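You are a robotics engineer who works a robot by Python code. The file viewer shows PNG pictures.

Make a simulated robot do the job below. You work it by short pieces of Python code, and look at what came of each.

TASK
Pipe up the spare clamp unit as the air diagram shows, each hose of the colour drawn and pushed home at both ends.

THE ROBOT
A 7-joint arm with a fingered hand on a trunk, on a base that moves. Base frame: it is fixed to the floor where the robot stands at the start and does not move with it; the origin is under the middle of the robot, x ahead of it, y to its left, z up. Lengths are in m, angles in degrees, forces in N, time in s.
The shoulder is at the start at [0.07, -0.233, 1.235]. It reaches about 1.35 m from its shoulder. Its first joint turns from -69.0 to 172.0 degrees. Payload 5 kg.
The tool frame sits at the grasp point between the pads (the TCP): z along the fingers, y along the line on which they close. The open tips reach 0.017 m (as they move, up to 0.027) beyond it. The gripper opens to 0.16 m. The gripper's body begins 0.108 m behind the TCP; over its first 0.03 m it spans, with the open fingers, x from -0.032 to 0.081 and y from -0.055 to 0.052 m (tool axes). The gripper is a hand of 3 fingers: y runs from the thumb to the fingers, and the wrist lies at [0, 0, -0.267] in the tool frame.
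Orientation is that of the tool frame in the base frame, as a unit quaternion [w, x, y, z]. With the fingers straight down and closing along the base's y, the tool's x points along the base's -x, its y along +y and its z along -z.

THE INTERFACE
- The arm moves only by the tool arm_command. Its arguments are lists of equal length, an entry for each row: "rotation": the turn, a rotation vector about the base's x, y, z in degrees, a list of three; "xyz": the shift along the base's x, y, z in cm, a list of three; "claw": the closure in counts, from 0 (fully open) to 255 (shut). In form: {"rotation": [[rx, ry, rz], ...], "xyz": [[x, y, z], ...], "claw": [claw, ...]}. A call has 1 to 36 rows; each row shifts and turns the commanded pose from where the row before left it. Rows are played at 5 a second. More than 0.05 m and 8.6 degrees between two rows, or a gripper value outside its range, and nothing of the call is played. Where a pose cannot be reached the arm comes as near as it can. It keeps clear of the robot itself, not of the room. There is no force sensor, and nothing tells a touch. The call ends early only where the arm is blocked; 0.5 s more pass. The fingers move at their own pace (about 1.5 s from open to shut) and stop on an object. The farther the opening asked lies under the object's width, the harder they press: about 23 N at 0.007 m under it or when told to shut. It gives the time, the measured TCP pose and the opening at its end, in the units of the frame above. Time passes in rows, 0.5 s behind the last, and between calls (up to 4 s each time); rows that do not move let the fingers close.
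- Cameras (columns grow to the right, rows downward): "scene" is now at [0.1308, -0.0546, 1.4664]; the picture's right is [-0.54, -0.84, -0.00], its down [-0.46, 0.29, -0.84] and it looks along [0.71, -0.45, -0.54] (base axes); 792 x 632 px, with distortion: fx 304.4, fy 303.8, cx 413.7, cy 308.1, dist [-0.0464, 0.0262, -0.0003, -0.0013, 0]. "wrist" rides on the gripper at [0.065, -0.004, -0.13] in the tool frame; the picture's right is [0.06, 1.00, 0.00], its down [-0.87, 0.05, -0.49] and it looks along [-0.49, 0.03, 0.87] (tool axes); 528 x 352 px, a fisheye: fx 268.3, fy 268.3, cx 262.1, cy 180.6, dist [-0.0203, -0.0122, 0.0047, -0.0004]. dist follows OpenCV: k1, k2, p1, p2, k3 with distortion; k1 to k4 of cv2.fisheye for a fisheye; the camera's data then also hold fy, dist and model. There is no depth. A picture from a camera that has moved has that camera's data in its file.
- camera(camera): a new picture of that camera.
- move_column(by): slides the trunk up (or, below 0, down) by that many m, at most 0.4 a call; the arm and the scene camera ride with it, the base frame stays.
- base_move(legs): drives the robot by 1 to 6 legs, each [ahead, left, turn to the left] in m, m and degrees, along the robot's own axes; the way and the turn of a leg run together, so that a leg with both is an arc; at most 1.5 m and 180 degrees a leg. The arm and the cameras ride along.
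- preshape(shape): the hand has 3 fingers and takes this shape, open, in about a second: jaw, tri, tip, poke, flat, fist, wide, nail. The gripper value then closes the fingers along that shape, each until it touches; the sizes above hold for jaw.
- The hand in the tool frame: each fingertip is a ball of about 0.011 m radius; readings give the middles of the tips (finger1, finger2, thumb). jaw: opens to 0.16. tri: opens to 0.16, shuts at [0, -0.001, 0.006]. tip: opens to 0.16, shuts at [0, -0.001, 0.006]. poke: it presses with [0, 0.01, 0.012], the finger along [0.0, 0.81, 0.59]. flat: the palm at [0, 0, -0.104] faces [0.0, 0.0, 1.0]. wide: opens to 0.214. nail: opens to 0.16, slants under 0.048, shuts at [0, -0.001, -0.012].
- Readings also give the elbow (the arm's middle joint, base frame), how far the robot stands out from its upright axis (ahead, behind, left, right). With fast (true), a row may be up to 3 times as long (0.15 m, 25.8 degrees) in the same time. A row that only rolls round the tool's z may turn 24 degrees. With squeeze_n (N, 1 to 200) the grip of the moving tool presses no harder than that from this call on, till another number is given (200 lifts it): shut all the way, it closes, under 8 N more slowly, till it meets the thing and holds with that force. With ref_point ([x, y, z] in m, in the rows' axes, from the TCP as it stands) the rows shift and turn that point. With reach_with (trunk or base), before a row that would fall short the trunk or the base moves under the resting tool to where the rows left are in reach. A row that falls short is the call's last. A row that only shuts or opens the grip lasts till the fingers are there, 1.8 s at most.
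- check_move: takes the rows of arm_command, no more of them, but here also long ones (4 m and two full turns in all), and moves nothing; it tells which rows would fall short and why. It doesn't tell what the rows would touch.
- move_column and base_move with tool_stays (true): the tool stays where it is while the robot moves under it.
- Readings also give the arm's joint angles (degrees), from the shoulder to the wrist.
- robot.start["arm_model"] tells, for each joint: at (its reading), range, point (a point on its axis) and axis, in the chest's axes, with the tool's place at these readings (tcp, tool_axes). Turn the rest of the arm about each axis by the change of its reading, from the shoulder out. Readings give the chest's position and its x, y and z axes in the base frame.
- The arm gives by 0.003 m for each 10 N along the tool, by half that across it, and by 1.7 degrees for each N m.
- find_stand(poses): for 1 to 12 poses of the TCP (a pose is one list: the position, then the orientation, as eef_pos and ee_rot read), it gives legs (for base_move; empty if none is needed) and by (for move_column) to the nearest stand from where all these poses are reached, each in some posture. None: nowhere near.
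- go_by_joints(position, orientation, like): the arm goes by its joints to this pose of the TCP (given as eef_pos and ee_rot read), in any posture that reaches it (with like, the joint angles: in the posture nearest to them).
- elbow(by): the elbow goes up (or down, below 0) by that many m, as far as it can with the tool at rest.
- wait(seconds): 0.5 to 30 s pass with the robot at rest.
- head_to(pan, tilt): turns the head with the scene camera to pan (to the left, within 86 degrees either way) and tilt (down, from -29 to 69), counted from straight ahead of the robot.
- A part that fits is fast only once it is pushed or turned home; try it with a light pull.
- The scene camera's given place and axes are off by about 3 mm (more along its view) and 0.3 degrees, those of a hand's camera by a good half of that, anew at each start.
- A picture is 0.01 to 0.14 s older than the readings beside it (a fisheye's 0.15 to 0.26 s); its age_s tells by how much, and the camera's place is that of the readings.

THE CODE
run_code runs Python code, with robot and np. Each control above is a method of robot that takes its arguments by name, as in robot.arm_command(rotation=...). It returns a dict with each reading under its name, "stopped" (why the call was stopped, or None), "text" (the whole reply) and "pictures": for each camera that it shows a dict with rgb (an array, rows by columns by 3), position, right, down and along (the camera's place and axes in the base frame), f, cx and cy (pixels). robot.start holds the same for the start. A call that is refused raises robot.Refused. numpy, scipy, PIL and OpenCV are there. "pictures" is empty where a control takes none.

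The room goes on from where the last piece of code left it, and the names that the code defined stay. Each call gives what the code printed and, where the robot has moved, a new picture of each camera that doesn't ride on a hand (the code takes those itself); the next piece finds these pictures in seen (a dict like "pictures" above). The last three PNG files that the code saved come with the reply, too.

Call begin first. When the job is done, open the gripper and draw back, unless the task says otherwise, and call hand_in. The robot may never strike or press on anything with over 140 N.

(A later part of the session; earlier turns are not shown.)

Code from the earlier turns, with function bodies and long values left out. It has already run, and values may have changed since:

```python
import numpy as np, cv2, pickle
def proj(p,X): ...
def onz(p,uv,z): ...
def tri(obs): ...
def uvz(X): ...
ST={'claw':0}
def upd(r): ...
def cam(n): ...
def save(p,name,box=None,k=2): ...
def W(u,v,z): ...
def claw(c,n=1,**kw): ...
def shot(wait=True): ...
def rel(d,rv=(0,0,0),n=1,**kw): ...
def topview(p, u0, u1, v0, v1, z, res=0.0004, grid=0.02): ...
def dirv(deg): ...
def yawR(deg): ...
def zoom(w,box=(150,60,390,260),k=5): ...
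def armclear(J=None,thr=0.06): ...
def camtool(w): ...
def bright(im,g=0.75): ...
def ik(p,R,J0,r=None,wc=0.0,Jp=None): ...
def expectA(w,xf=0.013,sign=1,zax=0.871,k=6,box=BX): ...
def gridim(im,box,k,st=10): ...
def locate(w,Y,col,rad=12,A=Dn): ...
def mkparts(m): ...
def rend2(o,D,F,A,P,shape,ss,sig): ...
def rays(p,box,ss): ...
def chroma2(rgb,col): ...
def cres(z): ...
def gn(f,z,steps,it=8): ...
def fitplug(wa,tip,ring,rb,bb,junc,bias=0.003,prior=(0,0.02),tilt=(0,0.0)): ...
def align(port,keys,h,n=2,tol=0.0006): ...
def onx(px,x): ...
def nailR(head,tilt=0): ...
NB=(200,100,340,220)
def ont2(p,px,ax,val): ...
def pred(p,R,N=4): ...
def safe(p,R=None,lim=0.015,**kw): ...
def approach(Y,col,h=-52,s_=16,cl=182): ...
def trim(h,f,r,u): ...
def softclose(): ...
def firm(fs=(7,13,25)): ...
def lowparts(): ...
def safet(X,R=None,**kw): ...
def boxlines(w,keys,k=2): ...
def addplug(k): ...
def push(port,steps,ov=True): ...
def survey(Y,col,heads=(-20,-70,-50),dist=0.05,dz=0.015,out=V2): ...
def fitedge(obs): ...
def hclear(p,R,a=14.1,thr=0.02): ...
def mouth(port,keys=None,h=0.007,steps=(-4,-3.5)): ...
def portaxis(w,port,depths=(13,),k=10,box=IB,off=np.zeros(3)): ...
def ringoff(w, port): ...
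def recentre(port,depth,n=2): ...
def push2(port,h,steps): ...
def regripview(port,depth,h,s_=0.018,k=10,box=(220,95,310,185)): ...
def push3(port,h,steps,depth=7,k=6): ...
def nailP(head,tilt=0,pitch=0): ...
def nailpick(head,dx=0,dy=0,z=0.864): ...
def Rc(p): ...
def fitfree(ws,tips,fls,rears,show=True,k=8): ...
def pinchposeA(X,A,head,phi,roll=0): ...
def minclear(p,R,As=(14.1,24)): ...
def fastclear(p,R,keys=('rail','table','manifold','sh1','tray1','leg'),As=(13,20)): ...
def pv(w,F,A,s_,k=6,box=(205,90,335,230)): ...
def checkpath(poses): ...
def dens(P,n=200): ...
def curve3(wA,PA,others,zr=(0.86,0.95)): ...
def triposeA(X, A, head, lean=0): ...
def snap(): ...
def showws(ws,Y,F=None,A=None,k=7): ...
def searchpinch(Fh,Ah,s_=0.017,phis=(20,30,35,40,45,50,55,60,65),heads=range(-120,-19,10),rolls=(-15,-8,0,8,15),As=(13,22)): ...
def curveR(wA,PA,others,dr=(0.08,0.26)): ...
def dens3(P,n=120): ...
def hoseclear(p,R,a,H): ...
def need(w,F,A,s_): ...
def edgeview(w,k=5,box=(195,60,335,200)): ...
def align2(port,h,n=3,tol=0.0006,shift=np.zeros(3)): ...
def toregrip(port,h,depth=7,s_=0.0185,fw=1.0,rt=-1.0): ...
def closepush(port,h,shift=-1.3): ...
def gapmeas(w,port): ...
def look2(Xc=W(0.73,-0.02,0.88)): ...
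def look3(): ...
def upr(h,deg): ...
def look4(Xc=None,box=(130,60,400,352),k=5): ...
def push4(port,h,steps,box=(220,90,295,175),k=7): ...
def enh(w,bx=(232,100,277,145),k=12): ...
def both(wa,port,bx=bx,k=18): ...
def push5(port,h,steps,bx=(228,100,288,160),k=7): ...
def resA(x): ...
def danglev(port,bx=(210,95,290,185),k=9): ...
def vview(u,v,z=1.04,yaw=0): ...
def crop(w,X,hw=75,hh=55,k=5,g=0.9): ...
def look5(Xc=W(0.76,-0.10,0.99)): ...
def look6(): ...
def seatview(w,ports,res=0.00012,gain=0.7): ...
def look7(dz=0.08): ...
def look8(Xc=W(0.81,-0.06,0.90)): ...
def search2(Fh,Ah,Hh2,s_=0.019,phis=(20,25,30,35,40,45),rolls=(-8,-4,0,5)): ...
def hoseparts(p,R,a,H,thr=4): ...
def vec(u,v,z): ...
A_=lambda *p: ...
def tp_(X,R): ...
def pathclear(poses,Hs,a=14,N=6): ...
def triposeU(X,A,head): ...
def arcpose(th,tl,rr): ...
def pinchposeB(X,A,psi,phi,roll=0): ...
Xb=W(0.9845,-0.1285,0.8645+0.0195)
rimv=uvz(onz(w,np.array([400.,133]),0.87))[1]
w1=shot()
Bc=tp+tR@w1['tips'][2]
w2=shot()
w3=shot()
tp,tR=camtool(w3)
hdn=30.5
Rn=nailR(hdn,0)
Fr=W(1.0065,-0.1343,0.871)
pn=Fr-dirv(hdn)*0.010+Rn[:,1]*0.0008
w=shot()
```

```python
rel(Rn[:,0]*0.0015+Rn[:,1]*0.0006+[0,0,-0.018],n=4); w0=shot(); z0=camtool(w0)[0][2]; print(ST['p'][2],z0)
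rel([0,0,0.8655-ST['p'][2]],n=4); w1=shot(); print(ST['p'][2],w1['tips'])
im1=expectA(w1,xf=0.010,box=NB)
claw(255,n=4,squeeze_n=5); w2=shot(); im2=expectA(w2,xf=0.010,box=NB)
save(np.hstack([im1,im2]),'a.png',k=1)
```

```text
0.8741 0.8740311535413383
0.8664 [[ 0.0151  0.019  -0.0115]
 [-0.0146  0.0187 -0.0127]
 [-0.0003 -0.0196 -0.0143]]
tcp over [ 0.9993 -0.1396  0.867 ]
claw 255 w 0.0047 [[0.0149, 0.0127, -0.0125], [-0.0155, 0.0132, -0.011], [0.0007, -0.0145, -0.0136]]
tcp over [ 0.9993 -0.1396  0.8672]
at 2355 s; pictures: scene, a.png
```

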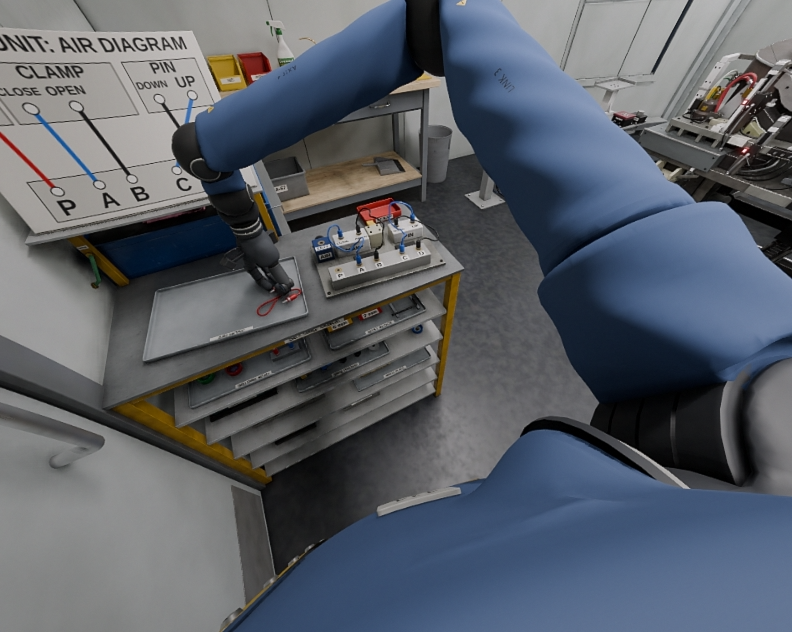

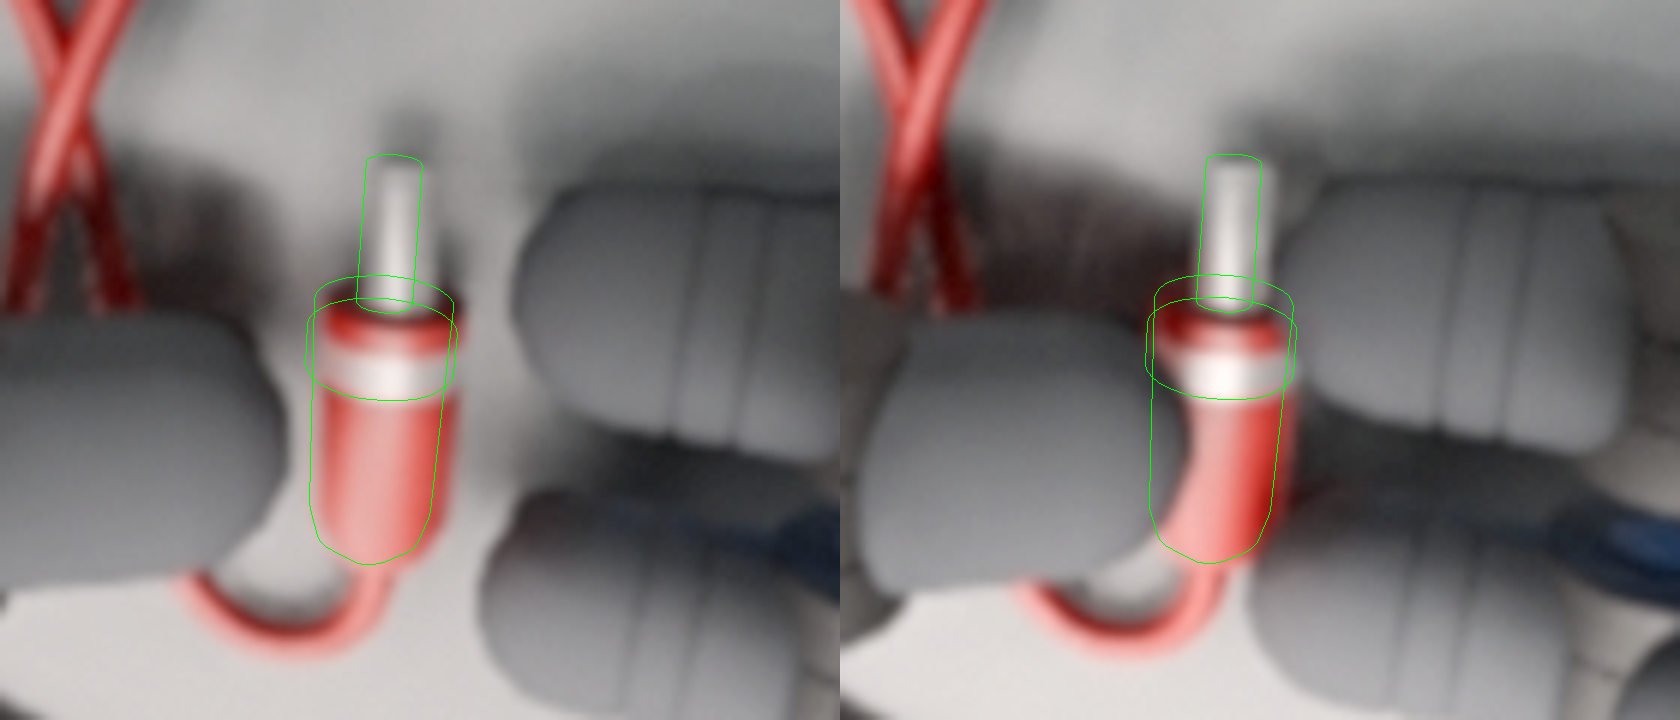

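```python
rel([0,0,0.024],n=4); w1=shot(); print(w1['tips'])
claw(255,n=2,squeeze_n=10); w2=shot()
rel([0,0,0.05],n=7); w3=shot(); print(w3['tips'])
save(np.hstack([bright(zoom(w_,(140,0,330,260),3),0.9) for w_ in (w1,w2,w3)]),'a.png',k=1)
poses=[(W(0.99,-0.11,1.0),yawR(-55)),(W(0.98,-0.09,1.08),yawR(-45)),(W(0.965,-0.07,1.15),yawR(-30)),(W(0.945,-0.06,1.21),yawR(-15)),(W(0.89,-0.09,1.235),yawR(-5)),(W(0.845,-0.135,1.235),yawR(-5))]
print(checkpath(poses)); J=np.array(ST['r']['joint angles'])
for p_,R_ in poses: J,er=ik(p_,R_,J); print(J.round(0),armclear(J,0.09))
```

```text
[[ 0.0149  0.0127 -0.0125]
 [-0.0155  0.0132 -0.011 ]
 [ 0.0007 -0.0145 -0.0136]]
claw 255 w 0.0046 [[0.0149, 0.0127, -0.0125], [-0.0155, 0.0132, -0.011], [0.0007, -0.0145, -0.0136]]
[[ 0.0149  0.0127 -0.0125]
 [-0.0155  0.0132 -0.011 ]
 [ 0.0007 -0.0145 -0.0136]]
every row is in reach
[ 116.   14. -112.   98.  -71.   23.  140.] {}
[ 122.   15. -110.  101.  -73.   28.  130.] {}
[ 128.   17. -109.  102.  -75.   34.  114.] {'wshelf': 0.088}
[ 133.   18. -110.  101.  -77.   39.   97.] {}
[ 136.   21. -114.   98.  -78.   41.   79.] {}
[ 136.   22. -119.   93.  -79.   41.   71.] {}
at 2361 s; pictures: scene, a.png
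```

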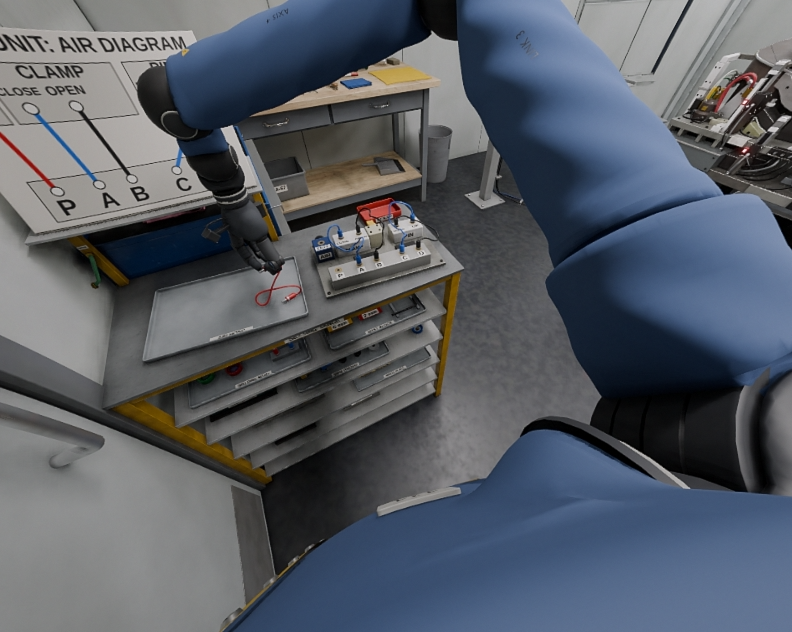

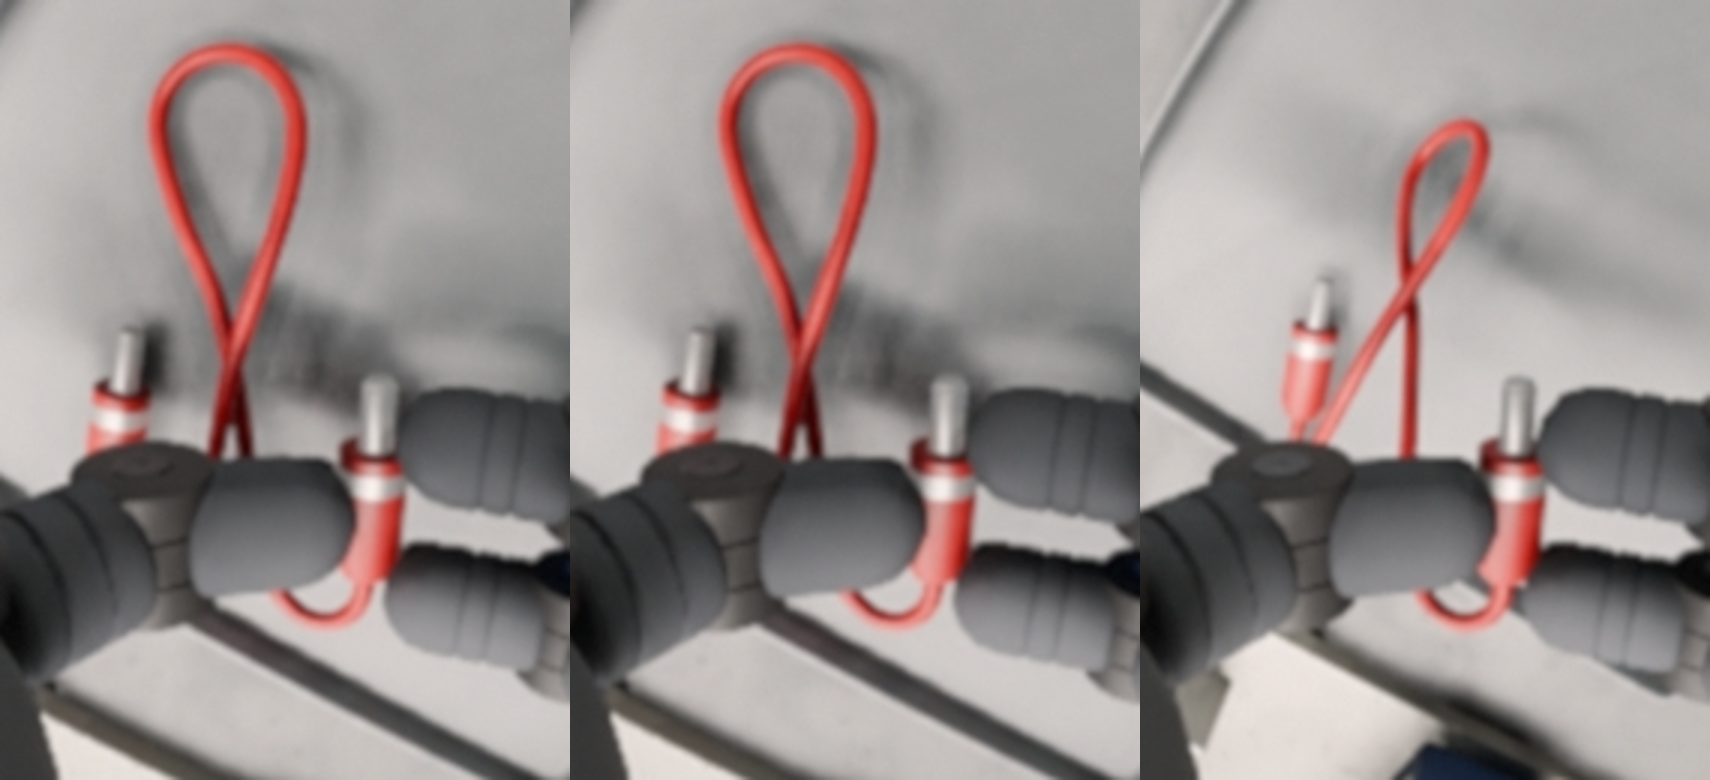

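```python
ims=[]
for p_,R_ in poses[:4]:
    safe(p_,R_,step=0.012,astep=5); s=cam('scene'); q=proj(s,W(0.97,-0.08,1.0)).astype(int); ims.append(bright(zoom(s,(q[0]-55,q[1]-100,q[0]+55,q[1]+80),4),0.8)); print(ST['r']['fingertips'])
save(np.hstack(ims),'a.png',k=1)
w=shot(); save(bright(w['rgb'],0.9),'b.png',k=2)
```

```text
at [ 0.8818 -0.4661  0.9995] err mm [ 1.  -0.9 -0.5] deg 0.5 w 0.0047 J [116.0, 13.4, -111.8, 98.9, -71.0, 22.1, 141.0]
[[0.0149, 0.0127, -0.0125], [-0.0155, 0.0132, -0.011], [0.0007, -0.0145, -0.0136]]
at [ 0.877  -0.4425  1.0788] err mm [-1.8  0.4 -1.2] deg 0.6 w 0.0047 J [124.7, 14.2, -113.7, 101.1, -69.6, 30.3, 131.2]
[[0.0149, 0.0127, -0.0125], [-0.0155, 0.0132, -0.011], [0.0007, -0.0145, -0.0136]]
at [ 0.8711 -0.4195  1.1533] err mm [-1.1 -0.7  3.3] deg 0.4 w 0.0047 J [131.1, 15.8, -113.2, 102.6, -70.5, 35.7, 116.2]
[[0.0149, 0.0127, -0.0125], [-0.0155, 0.0132, -0.011], [0.0007, -0.0145, -0.0136]]
at [ 0.86   -0.401   1.2086] err mm [ 2.7  1.2 -1.4] deg 0.5 w 0.0047 J [136.3, 16.7, -114.1, 102.5, -71.8, 40.8, 99.5]
[[0.0149, 0.0127, -0.0125], [-0.0155, 0.0132, -0.011], [0.0007, -0.0145, -0.0136]]
at 2374 s; pictures: scene, a.png, b.png
```

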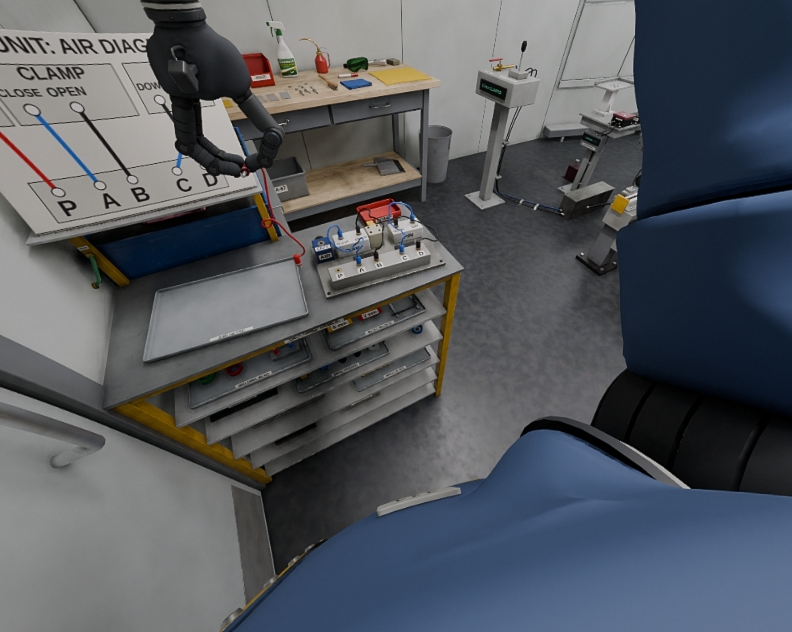

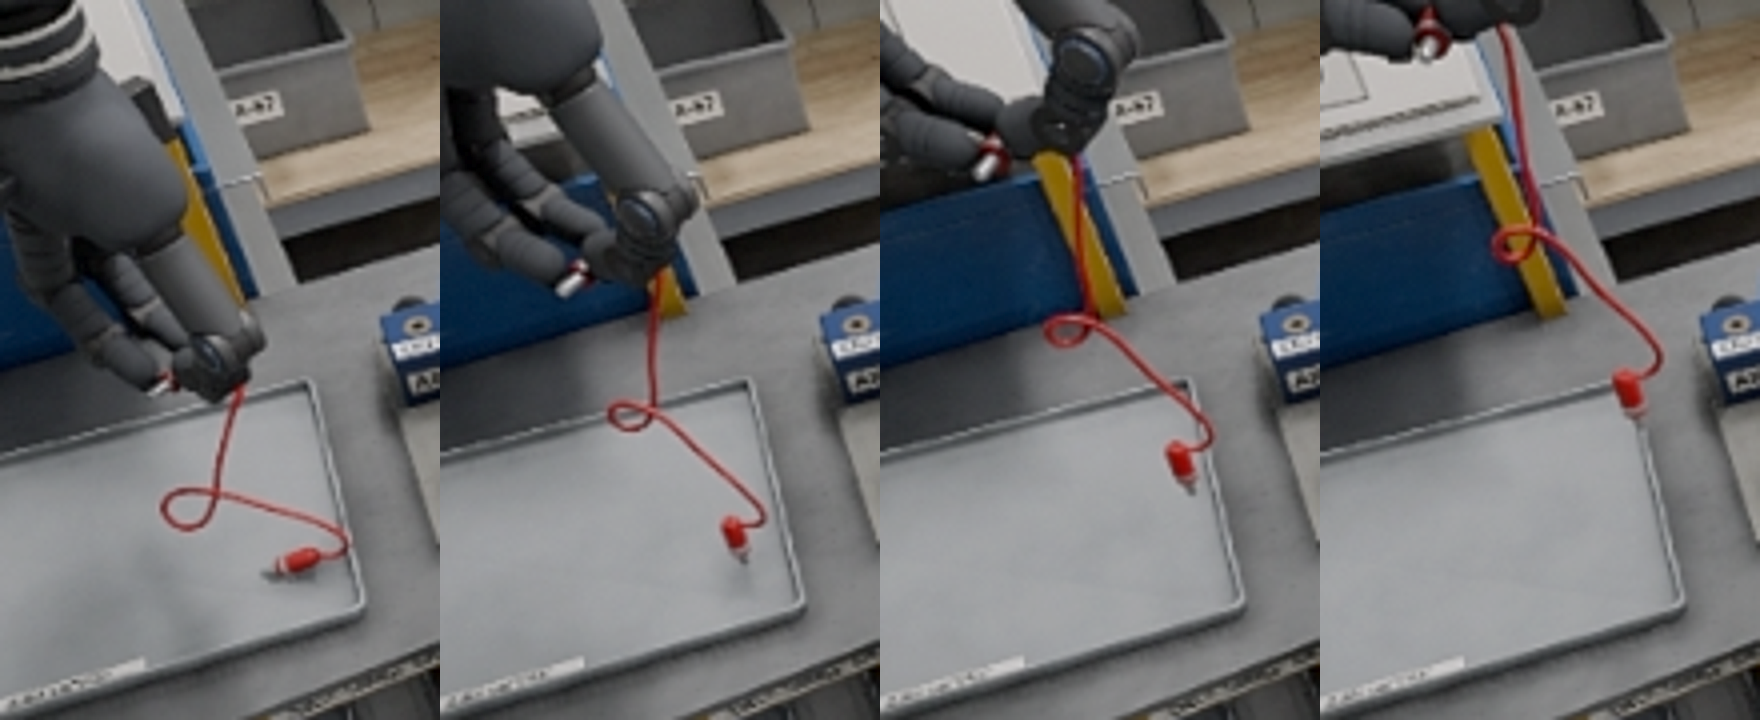

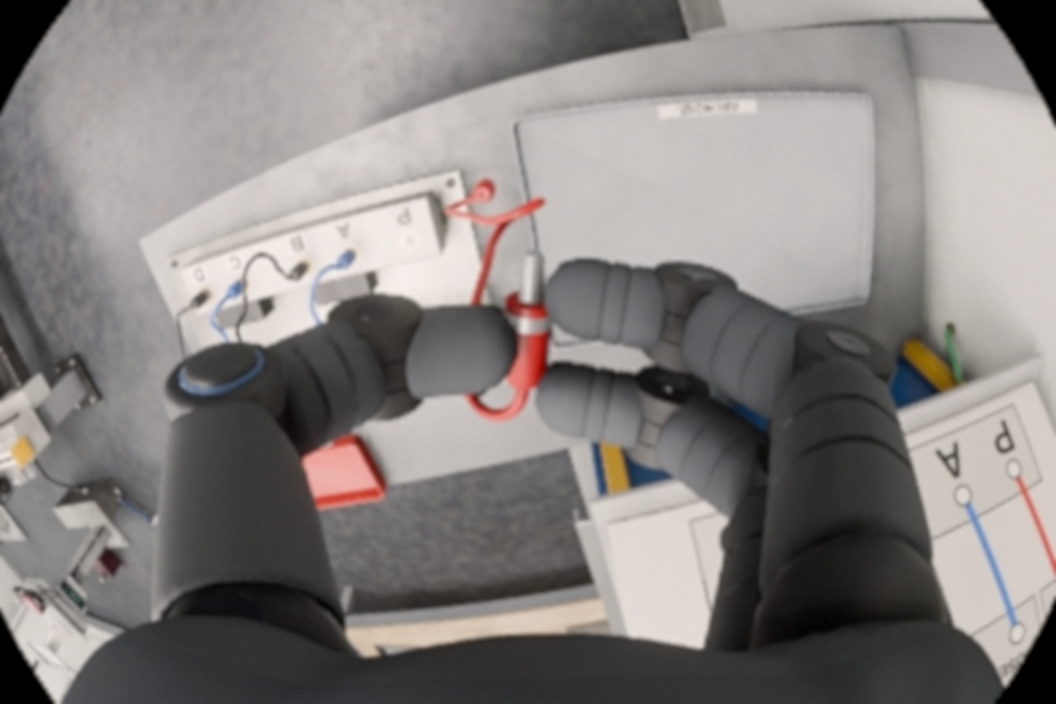

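```python
def sview(X,k=4,hw=55,up=100,dn=80):
    s=cam('scene'); q=proj(s,X).astype(int); return bright(zoom(s,(q[0]-hw,q[1]-up,q[0]+hw,q[1]+dn),k),0.8)
poses=[(W(0.975,-0.09,1.14),yawR(-35)),(W(1.01,-0.12,1.06),yawR(-50)),(W(1.02,-0.12,1.01),yawR(-50)),(W(1.02,-0.12,1.01),yawR(10)),(W(1.02,-0.12,1.01),yawR(70)),(W(1.02,-0.12,1.01),yawR(130))]
print(checkpath(poses)); J=np.array(ST['r']['joint angles'])
for p_,R_ in poses: J,er=ik(p_,R_,J); print(J.round(0),armclear(J,0.08))
ims=[]
for i,(p_,R_) in enumerate(poses[:5]):
    safe(p_,R_,step=0.012,astep=5)
    if i>=2: ims.append(sview(W(1.0,-0.12,0.93),5,55,70,55))
save(np.hstack(ims),'a.png',k=1); print(ST['r']['fingertips'])
```

```text
every row is in reach
[ 129.   14. -114.   99.  -71.   35.  119.] {}
[ 122.   11. -114.   95.  -69.   29.  134.] {}
[ 118.   10. -115.   95.  -67.   26.  136.] {}
[ 124.    7. -124.   96.  -57.   30.   79.] {}
[ 130.    3. -133.   98.  -45.   35.   25.] {}
[ 135.   -3. -143.   99.  -30.   38.  -29.] {}
at [ 0.8724 -0.4428  1.1405] err mm [-1.8 -1.7  0.5] deg 0.4 w 0.0047 J [129.7, 13.9, -114.3, 99.5, -70.5, 35.2, 119.5]
at [ 0.896  -0.482   1.0571] err mm [ 0.3 -0.2 -2.9] deg 0.5 w 0.0047 J [121.9, 10.4, -114.1, 95.3, -69.6, 29.5, 135.0]
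at [ 0.9064 -0.4855  1.0116] err mm [ 1.4 -0.   1.6] deg 0.4 w 0.0047 J [118.9, 9.6, -114.9, 95.7, -67.3, 26.1, 136.2]
at [ 0.9059 -0.4846  1.0124] err mm [0.9 0.9 2.4] deg 0.3 w 0.0047 J [124.1, 7.1, -122.8, 97.1, -58.1, 29.7, 80.0]
at [ 0.9033 -0.4864  1.0092] err mm [-1.7 -0.9 -0.8] deg 0.4 w 0.0047 J [127.9, 4.4, -129.3, 97.3, -50.1, 33.2, 22.6]
[[0.0149, 0.0127, -0.0125], [-0.0155, 0.0132, -0.011], [0.0007, -0.0145, -0.0136]]
at 2386 s; pictures: scene, a.png
```

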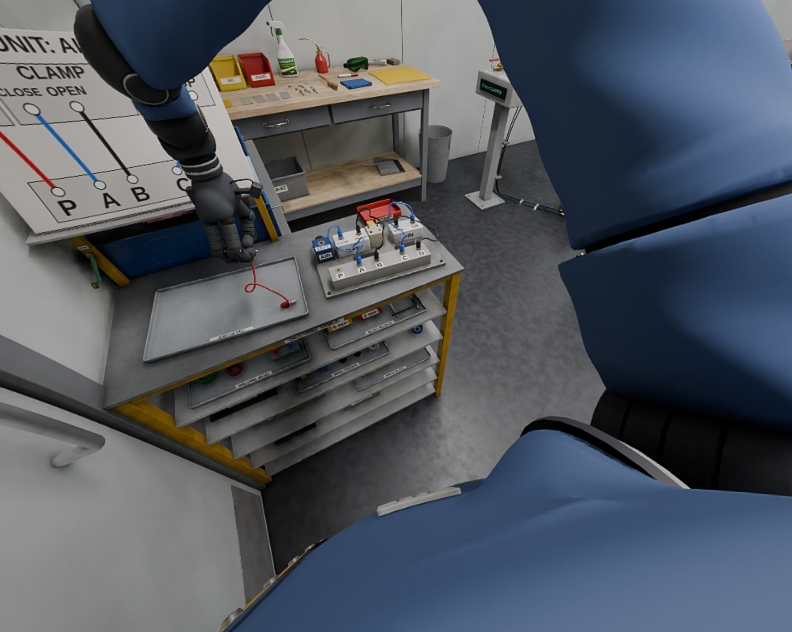

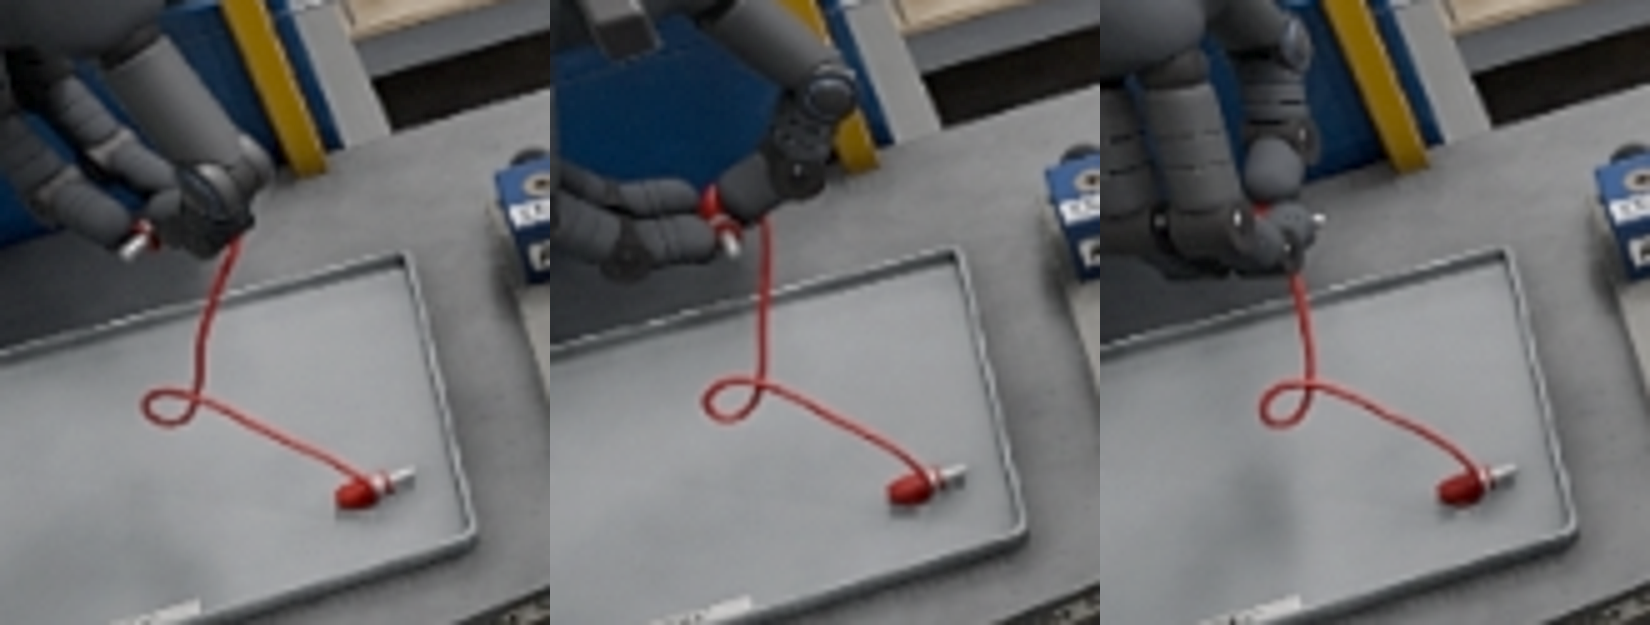

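```python
ims=[]
for yw in (120,165,210):
    R_=yawR(yw); print(checkpath([(ST['p'],R_)])); safe(W(1.02,-0.12,1.01),R_,astep=6); ims.append(sview(W(1.0,-0.12,0.93),5,55,70,55))
save(np.hstack(ims),'a.png',k=1); print(ST['r']['fingertips'])
w=shot(); save(bright(w['rgb'],0.9),'b.png',k=2)
```

```text
every row is in reach
at [ 0.9056 -0.4846  1.0077] err mm [ 0.6  0.9 -2.3] deg 0.4 w 0.0047 J [127.8, 4.6, -129.1, 97.8, -49.8, 32.7, -26.5]
every row is in reach
at [ 0.9042 -0.4854  1.0109] err mm [-0.8  0.1  0.9] deg 0.6 w 0.0047 J [128.6, 4.4, -129.8, 98.0, -48.8, 32.9, -71.5]
every row is in reach
at [ 0.904  -0.4857  1.011 ] err mm [-1.  -0.2  1. ] deg 0.1 w 0.0048 J [128.1, 4.2, -129.3, 97.5, -50.0, 32.9, -116.9]
[[0.0149, 0.0127, -0.0125], [-0.0155, 0.0132, -0.011], [0.0007, -0.0145, -0.0136]]
at 2393 s; pictures: scene, a.png, b.png
```

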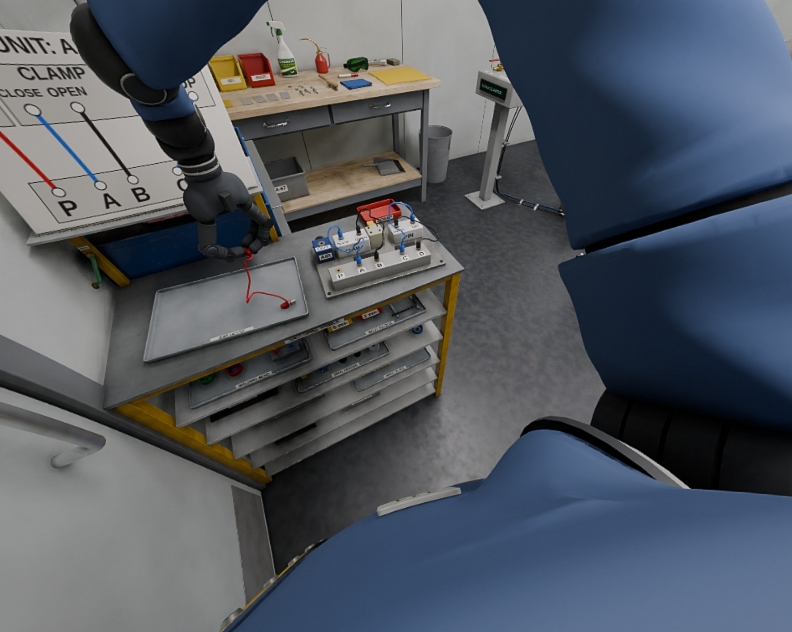

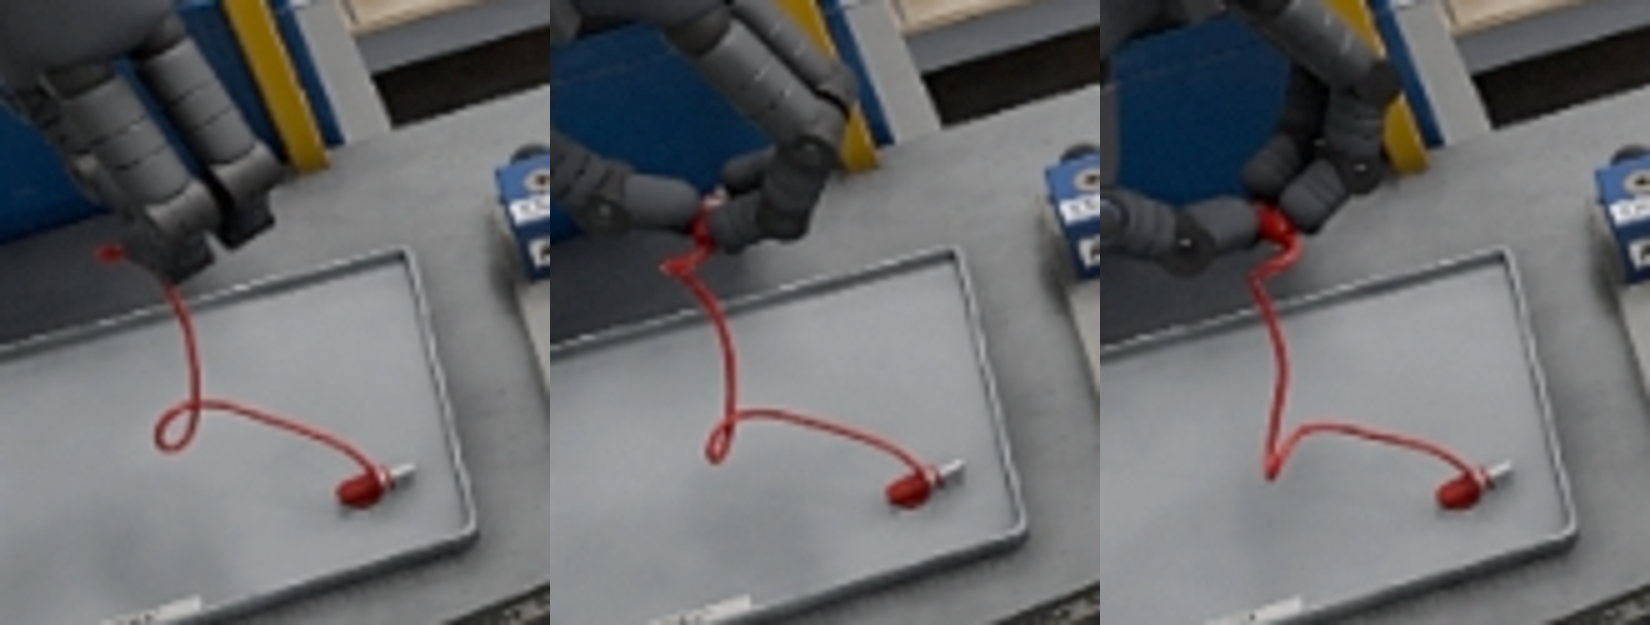

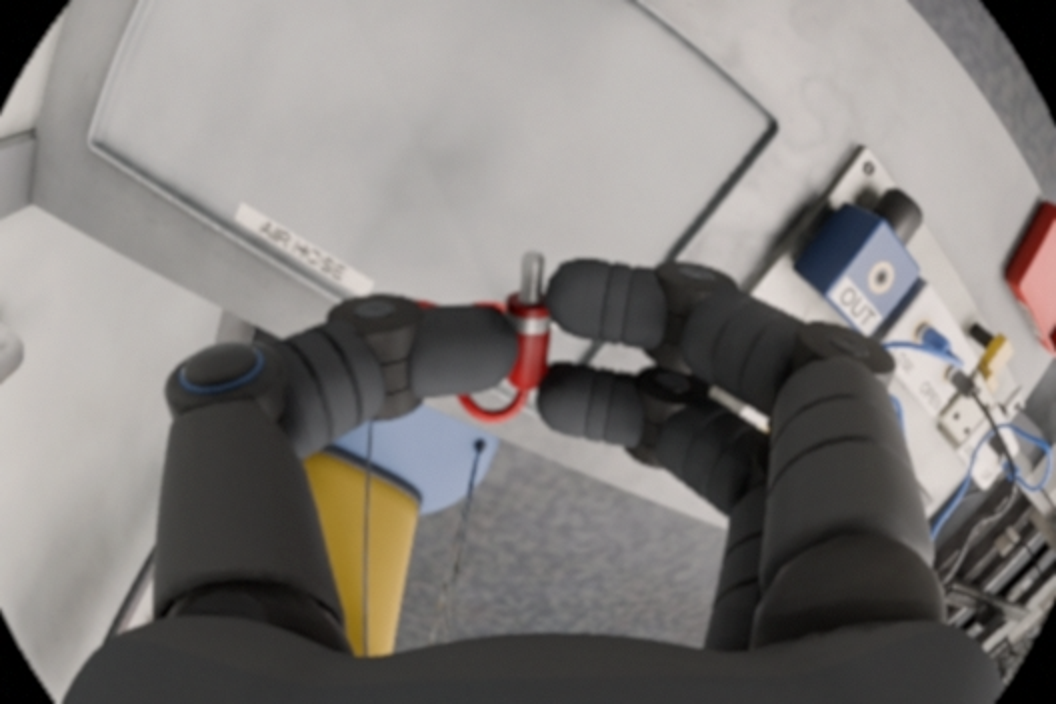

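```python
ims=[]
for X,yw in ((W(1.02,-0.12,1.02),250),(W(1.01,-0.11,1.08),250),(W(0.975,-0.08,1.15),250),(W(0.95,-0.07,1.20),250)):
    R_=yawR(yw); print(checkpath([(X,R_)])); safe(X,R_,step=0.012,astep=6); ims.append(sview(W(0.98,-0.1,1.0),4,55,100,80))
save(np.hstack(ims),'a.png',k=1); print(ST['r']['fingertips'])
```

```text
every row is in reach
at [ 0.9067 -0.4866  1.0178] err mm [ 1.7 -1.1 -2.2] deg 0.4 w 0.0047 J [130.4, 3.0, -131.7, 98.1, -46.3, 34.4, -155.0]
every row is in reach
at [ 0.8992 -0.4734  1.0823] err mm [-0.2 -0.9  2.3] deg 0.4 w 0.0047 J [135.0, 4.7, -130.6, 98.5, -48.2, 39.6, -156.8]
every row is in reach
at [ 0.8771 -0.43    1.151 ] err mm [-0.7  1.8  1. ] deg 0.2 w 0.0047 J [141.3, 9.1, -129.3, 103.0, -50.3, 42.8, -157.2]
every row is in reach
at [ 0.8581 -0.4138  1.198 ] err mm [-0.1 -0.5 -2. ] deg 0.2 w 0.0047 J [145.2, 11.0, -129.6, 103.2, -52.1, 46.7, -159.8]
[[0.0149, 0.0127, -0.0125], [-0.0155, 0.0132, -0.011], [0.0007, -0.0145, -0.0136]]
at 2402 s; pictures: scene, a.png
```

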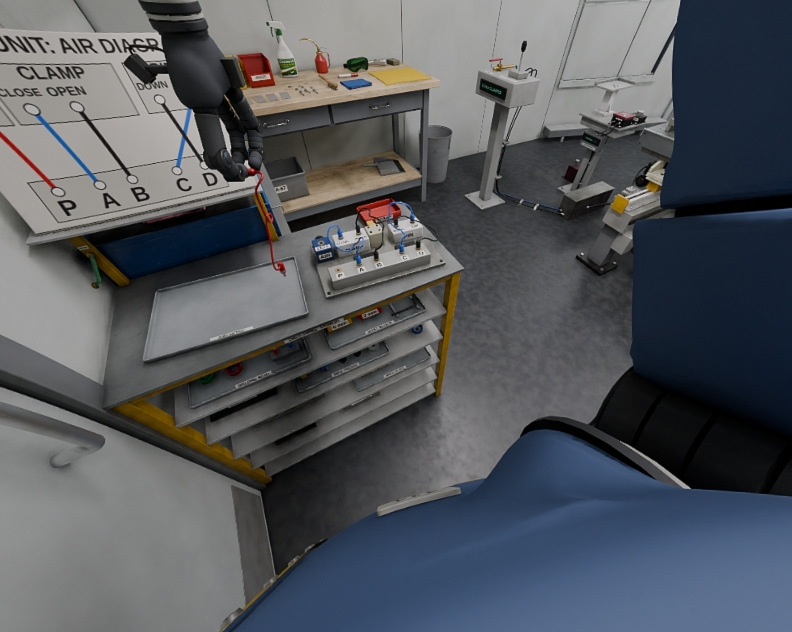

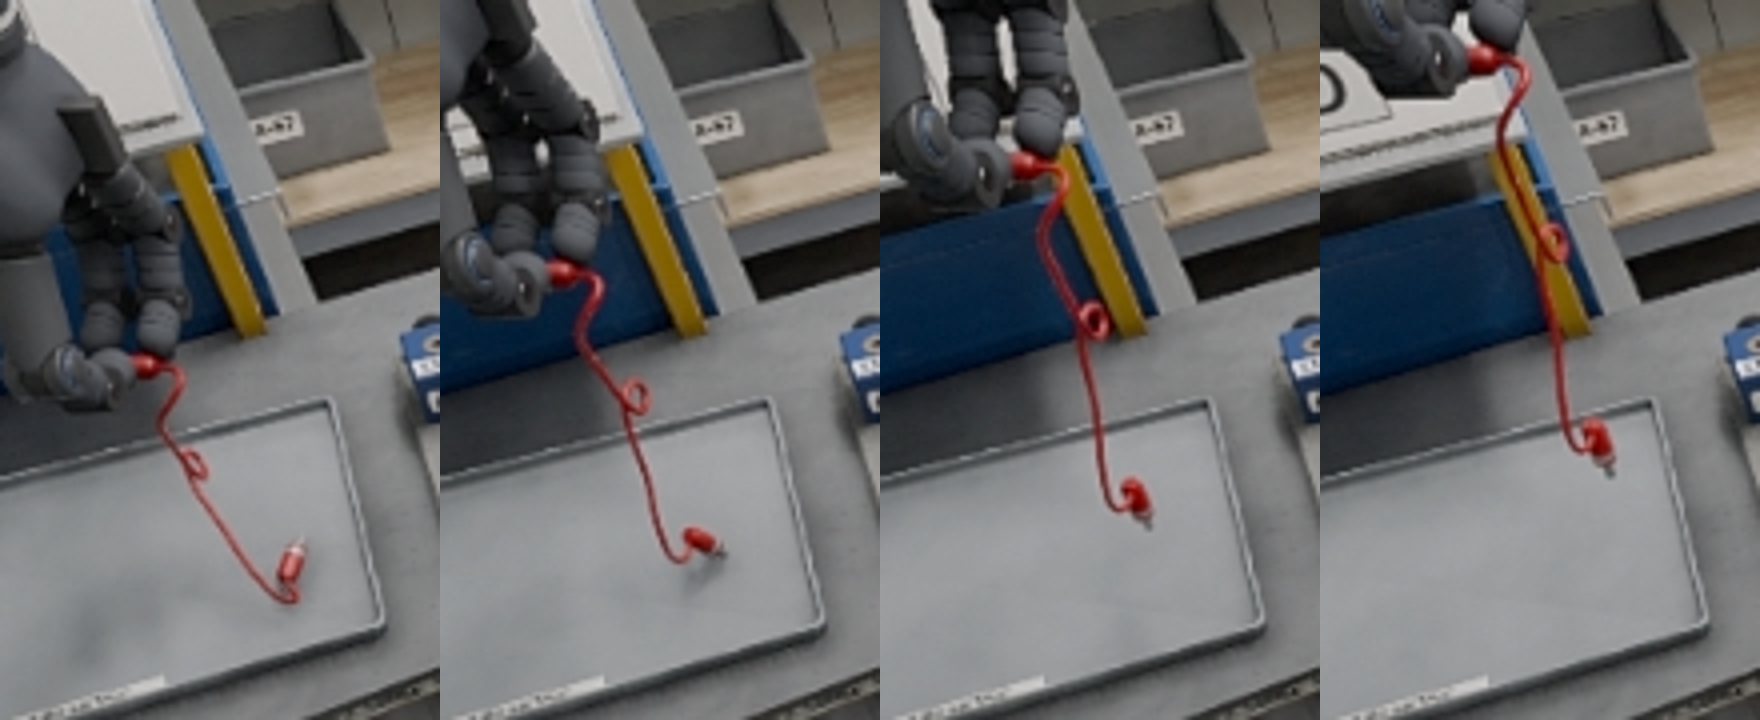

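```python
w=shot(); s=cam('scene')
box=(190,60,340,240); a=gridim(bright(zoom(w,box,5),0.9),box,5)
q=proj(s,W(0.94,-0.07,1.07)).astype(int); bx=(q[0]-35,q[1]-65,q[0]+45,q[1]+63); b=gridim(bright(zoom(s,bx,7),0.8),bx,7)
save(np.hstack([a[:896],b]),'a.png',k=1)
```

```text
at 2404 s; pictures: scene, a.png
```

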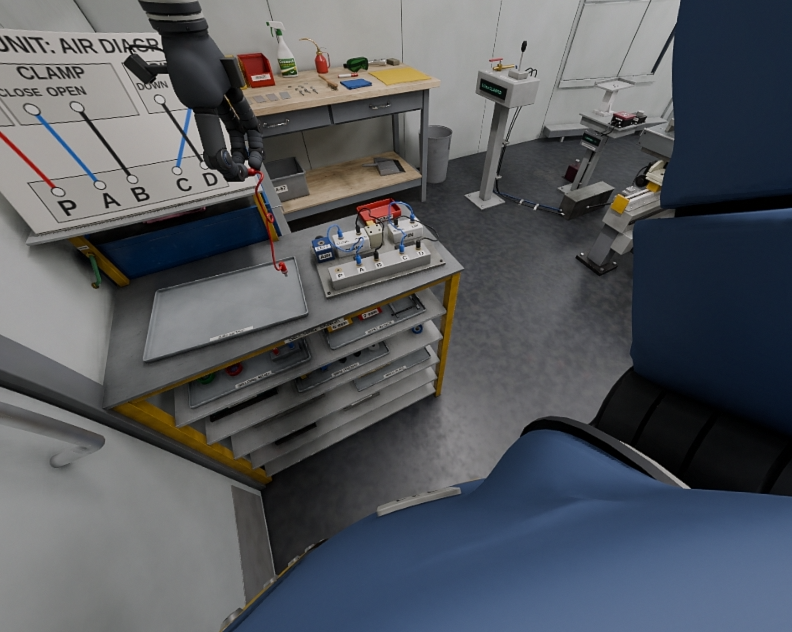

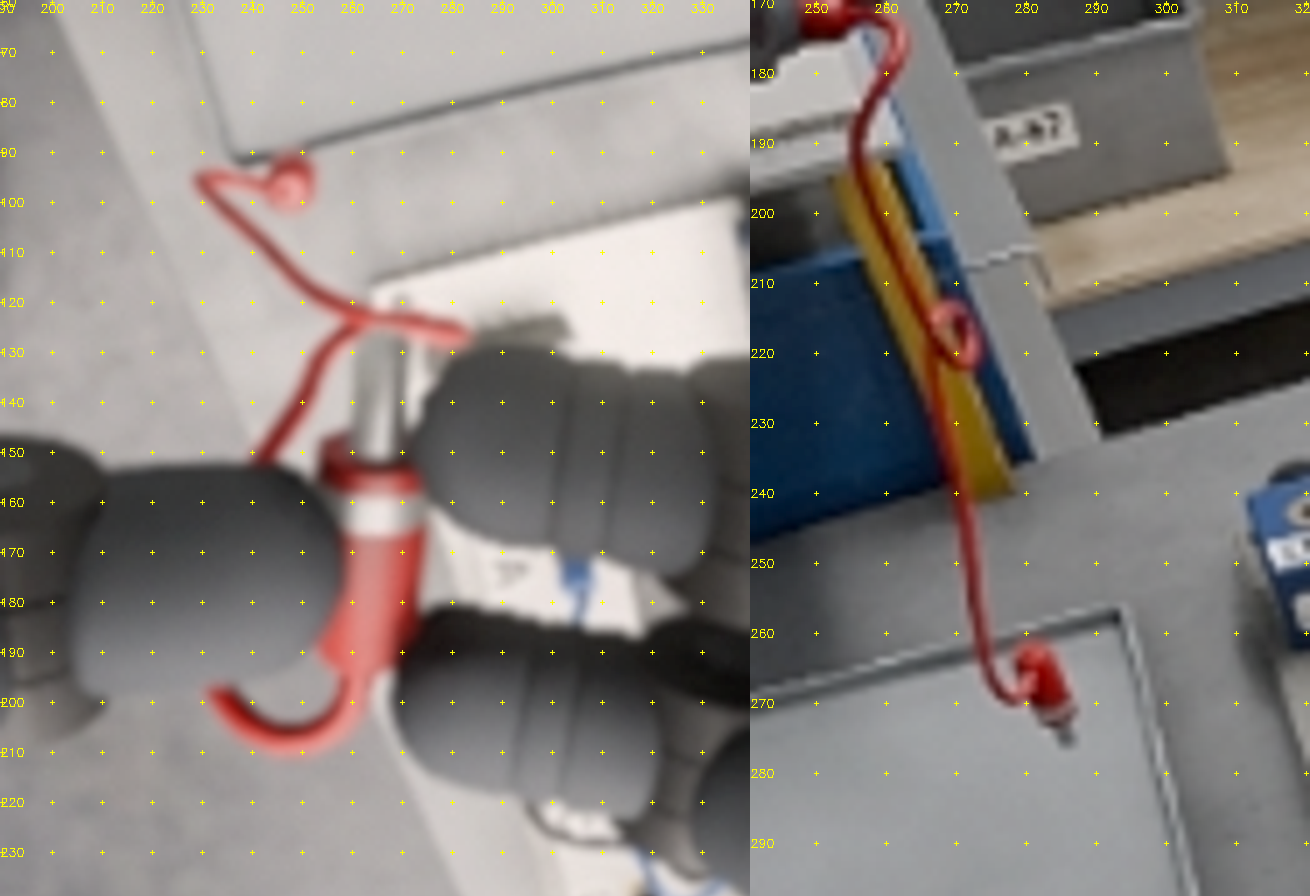

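```python
X,rr=tri([(w,np.array([247.5,96.])),(s,np.array([283.,266]))]); print('dangling plug',uvz(X),rr,uvz(ST['p']))
for yw in (175,100,25,-50): safe(W(0.96,-0.08,1.17),yawR(yw),step=0.012,astep=6)
safe(W(1.03,-0.14,1.08),yawR(-50),step=0.012); a=sview(W(1.03,-0.13,0.95),5,55,75,55)
safe(W(1.06,-0.17,1.01),yawR(-50),step=0.01); b=sview(W(1.03,-0.13,0.95),5,55,75,55)
save(np.hstack([a,b]),'a.png',k=1); w=shot(); save(bright(w['rgb'],0.9),'b.png',k=2)
```

```text
dangling plug [ 0.9536 -0.0543  1.0013] [array([1.3, 2.2]), array([-1.3,  0.8])] [ 0.95   -0.0704  1.198 ]
at [ 0.8634 -0.4284  1.1698] err mm [-0.5 -2.1 -0.2] deg 0.7 w 0.0047 J [136.4, 13.4, -120.3, 100.7, -64.3, 41.1, -89.7]
at [ 0.8638 -0.4246  1.1694] err mm [-0.1  1.7 -0.6] deg 0.2 w 0.0047 J [133.0, 15.2, -114.8, 100.9, -70.6, 37.9, -15.7]
at [ 0.8629 -0.426   1.1706] err mm [-1.   0.3  0.6] deg 0.4 w 0.0047 J [133.3, 15.2, -115.6, 100.6, -69.5, 38.7, 59.0]
at [ 0.8645 -0.4258  1.1696] err mm [ 0.6  0.5 -0.4] deg 0.1 w 0.0047 J [132.2, 15.4, -113.9, 100.5, -71.5, 37.5, 134.0]
at [ 0.907  -0.5092  1.0807] err mm [-0.  -1.4  0.7] deg 0.2 w 0.0047 J [123.8, 7.2, -116.3, 90.3, -68.6, 33.4, 132.8]
at [ 0.9251 -0.5454  1.0084] err mm [ 1.2  1.3 -1.6] deg 0.2 w 0.0047 J [118.7, 3.1, -118.9, 85.2, -65.4, 30.6, 132.7]
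at 2424 s; pictures: scene, a.png, b.png
```

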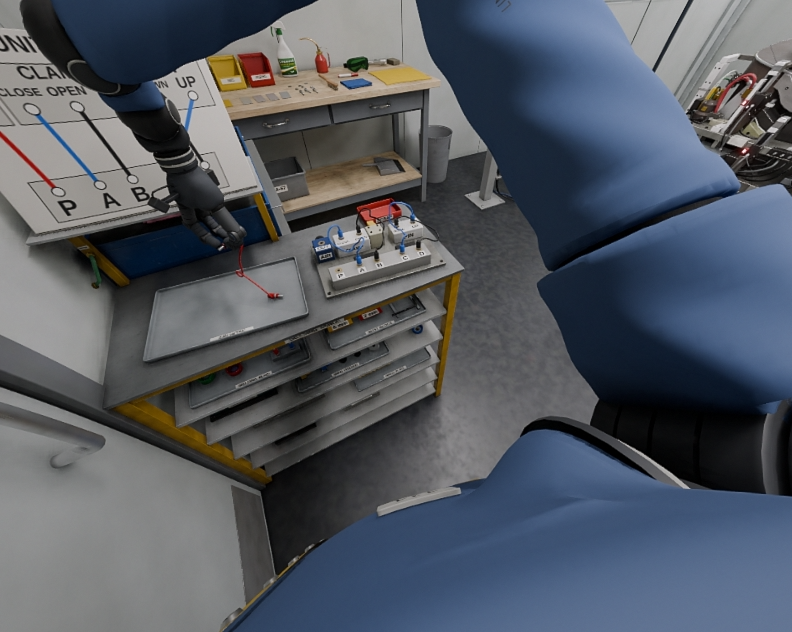

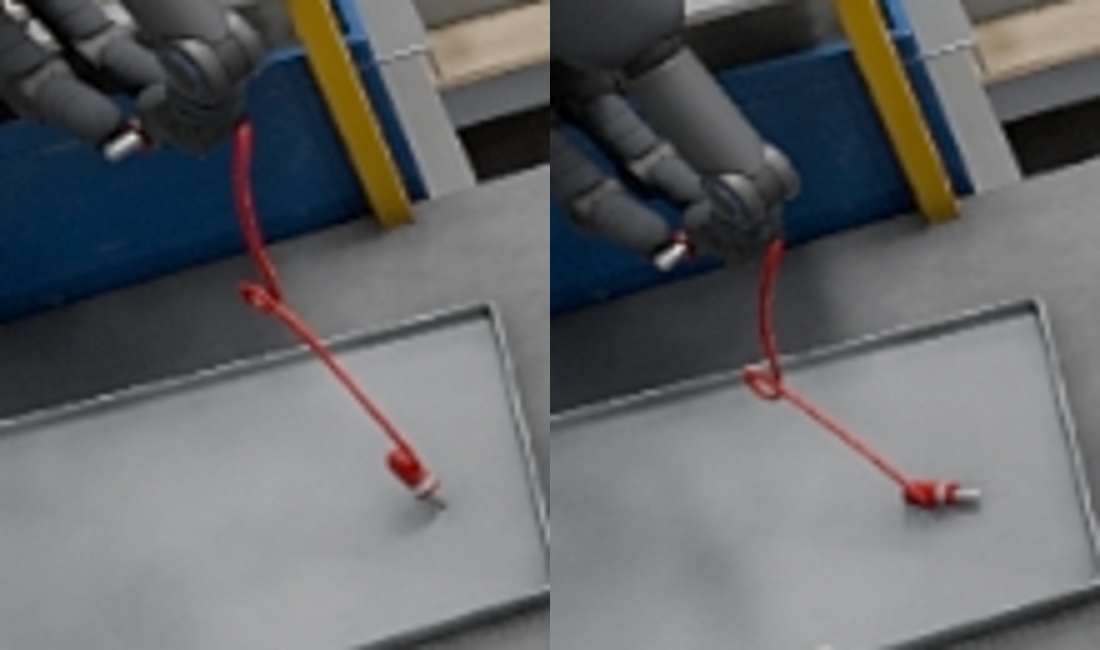

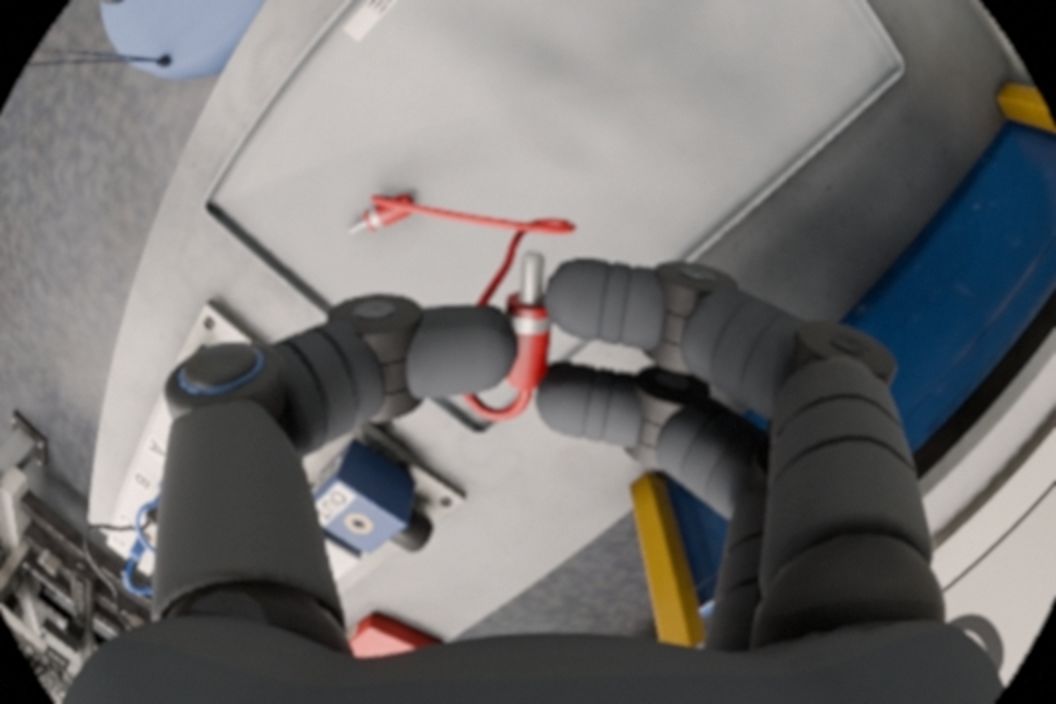

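```python
ims=[]
for X,yw in ((W(1.08,-0.15,0.97),-45),(W(1.095,-0.125,0.935),-30),(W(1.09,-0.105,0.915),-10)):
    print(checkpath([(X,yawR(yw))])); safe(X,yawR(yw),step=0.008,astep=5); ims.append(sview(W(1.05,-0.13,0.9),5,55,60,50))
save(np.hstack(ims),'a.png',k=1); w=shot(); save(bright(w['rgb'],0.9),'b.png',k=2)
```

```text
every row is in reach
at [ 0.9502 -0.5347  0.9717] err mm [0.3 0.7 1.7] deg 0.2 w 0.0034 J [116.9, 1.8, -119.4, 87.2, -63.0, 28.0, 131.3]
every row is in reach
at [ 0.9729 -0.5188  0.9351] err mm [-0.1 -1.2  0.1] deg 0.5 w 0.0045 J [115.8, 0.4, -120.6, 90.0, -59.9, 25.3, 121.1]
every row is in reach
at [ 0.9749 -0.497   0.9143] err mm [-0.8  0.2 -0.7] deg 0.3 w 0.0045 J [117.1, 0.1, -123.7, 93.8, -54.8, 24.5, 104.3]
at 2429 s; pictures: scene, a.png, b.png
```

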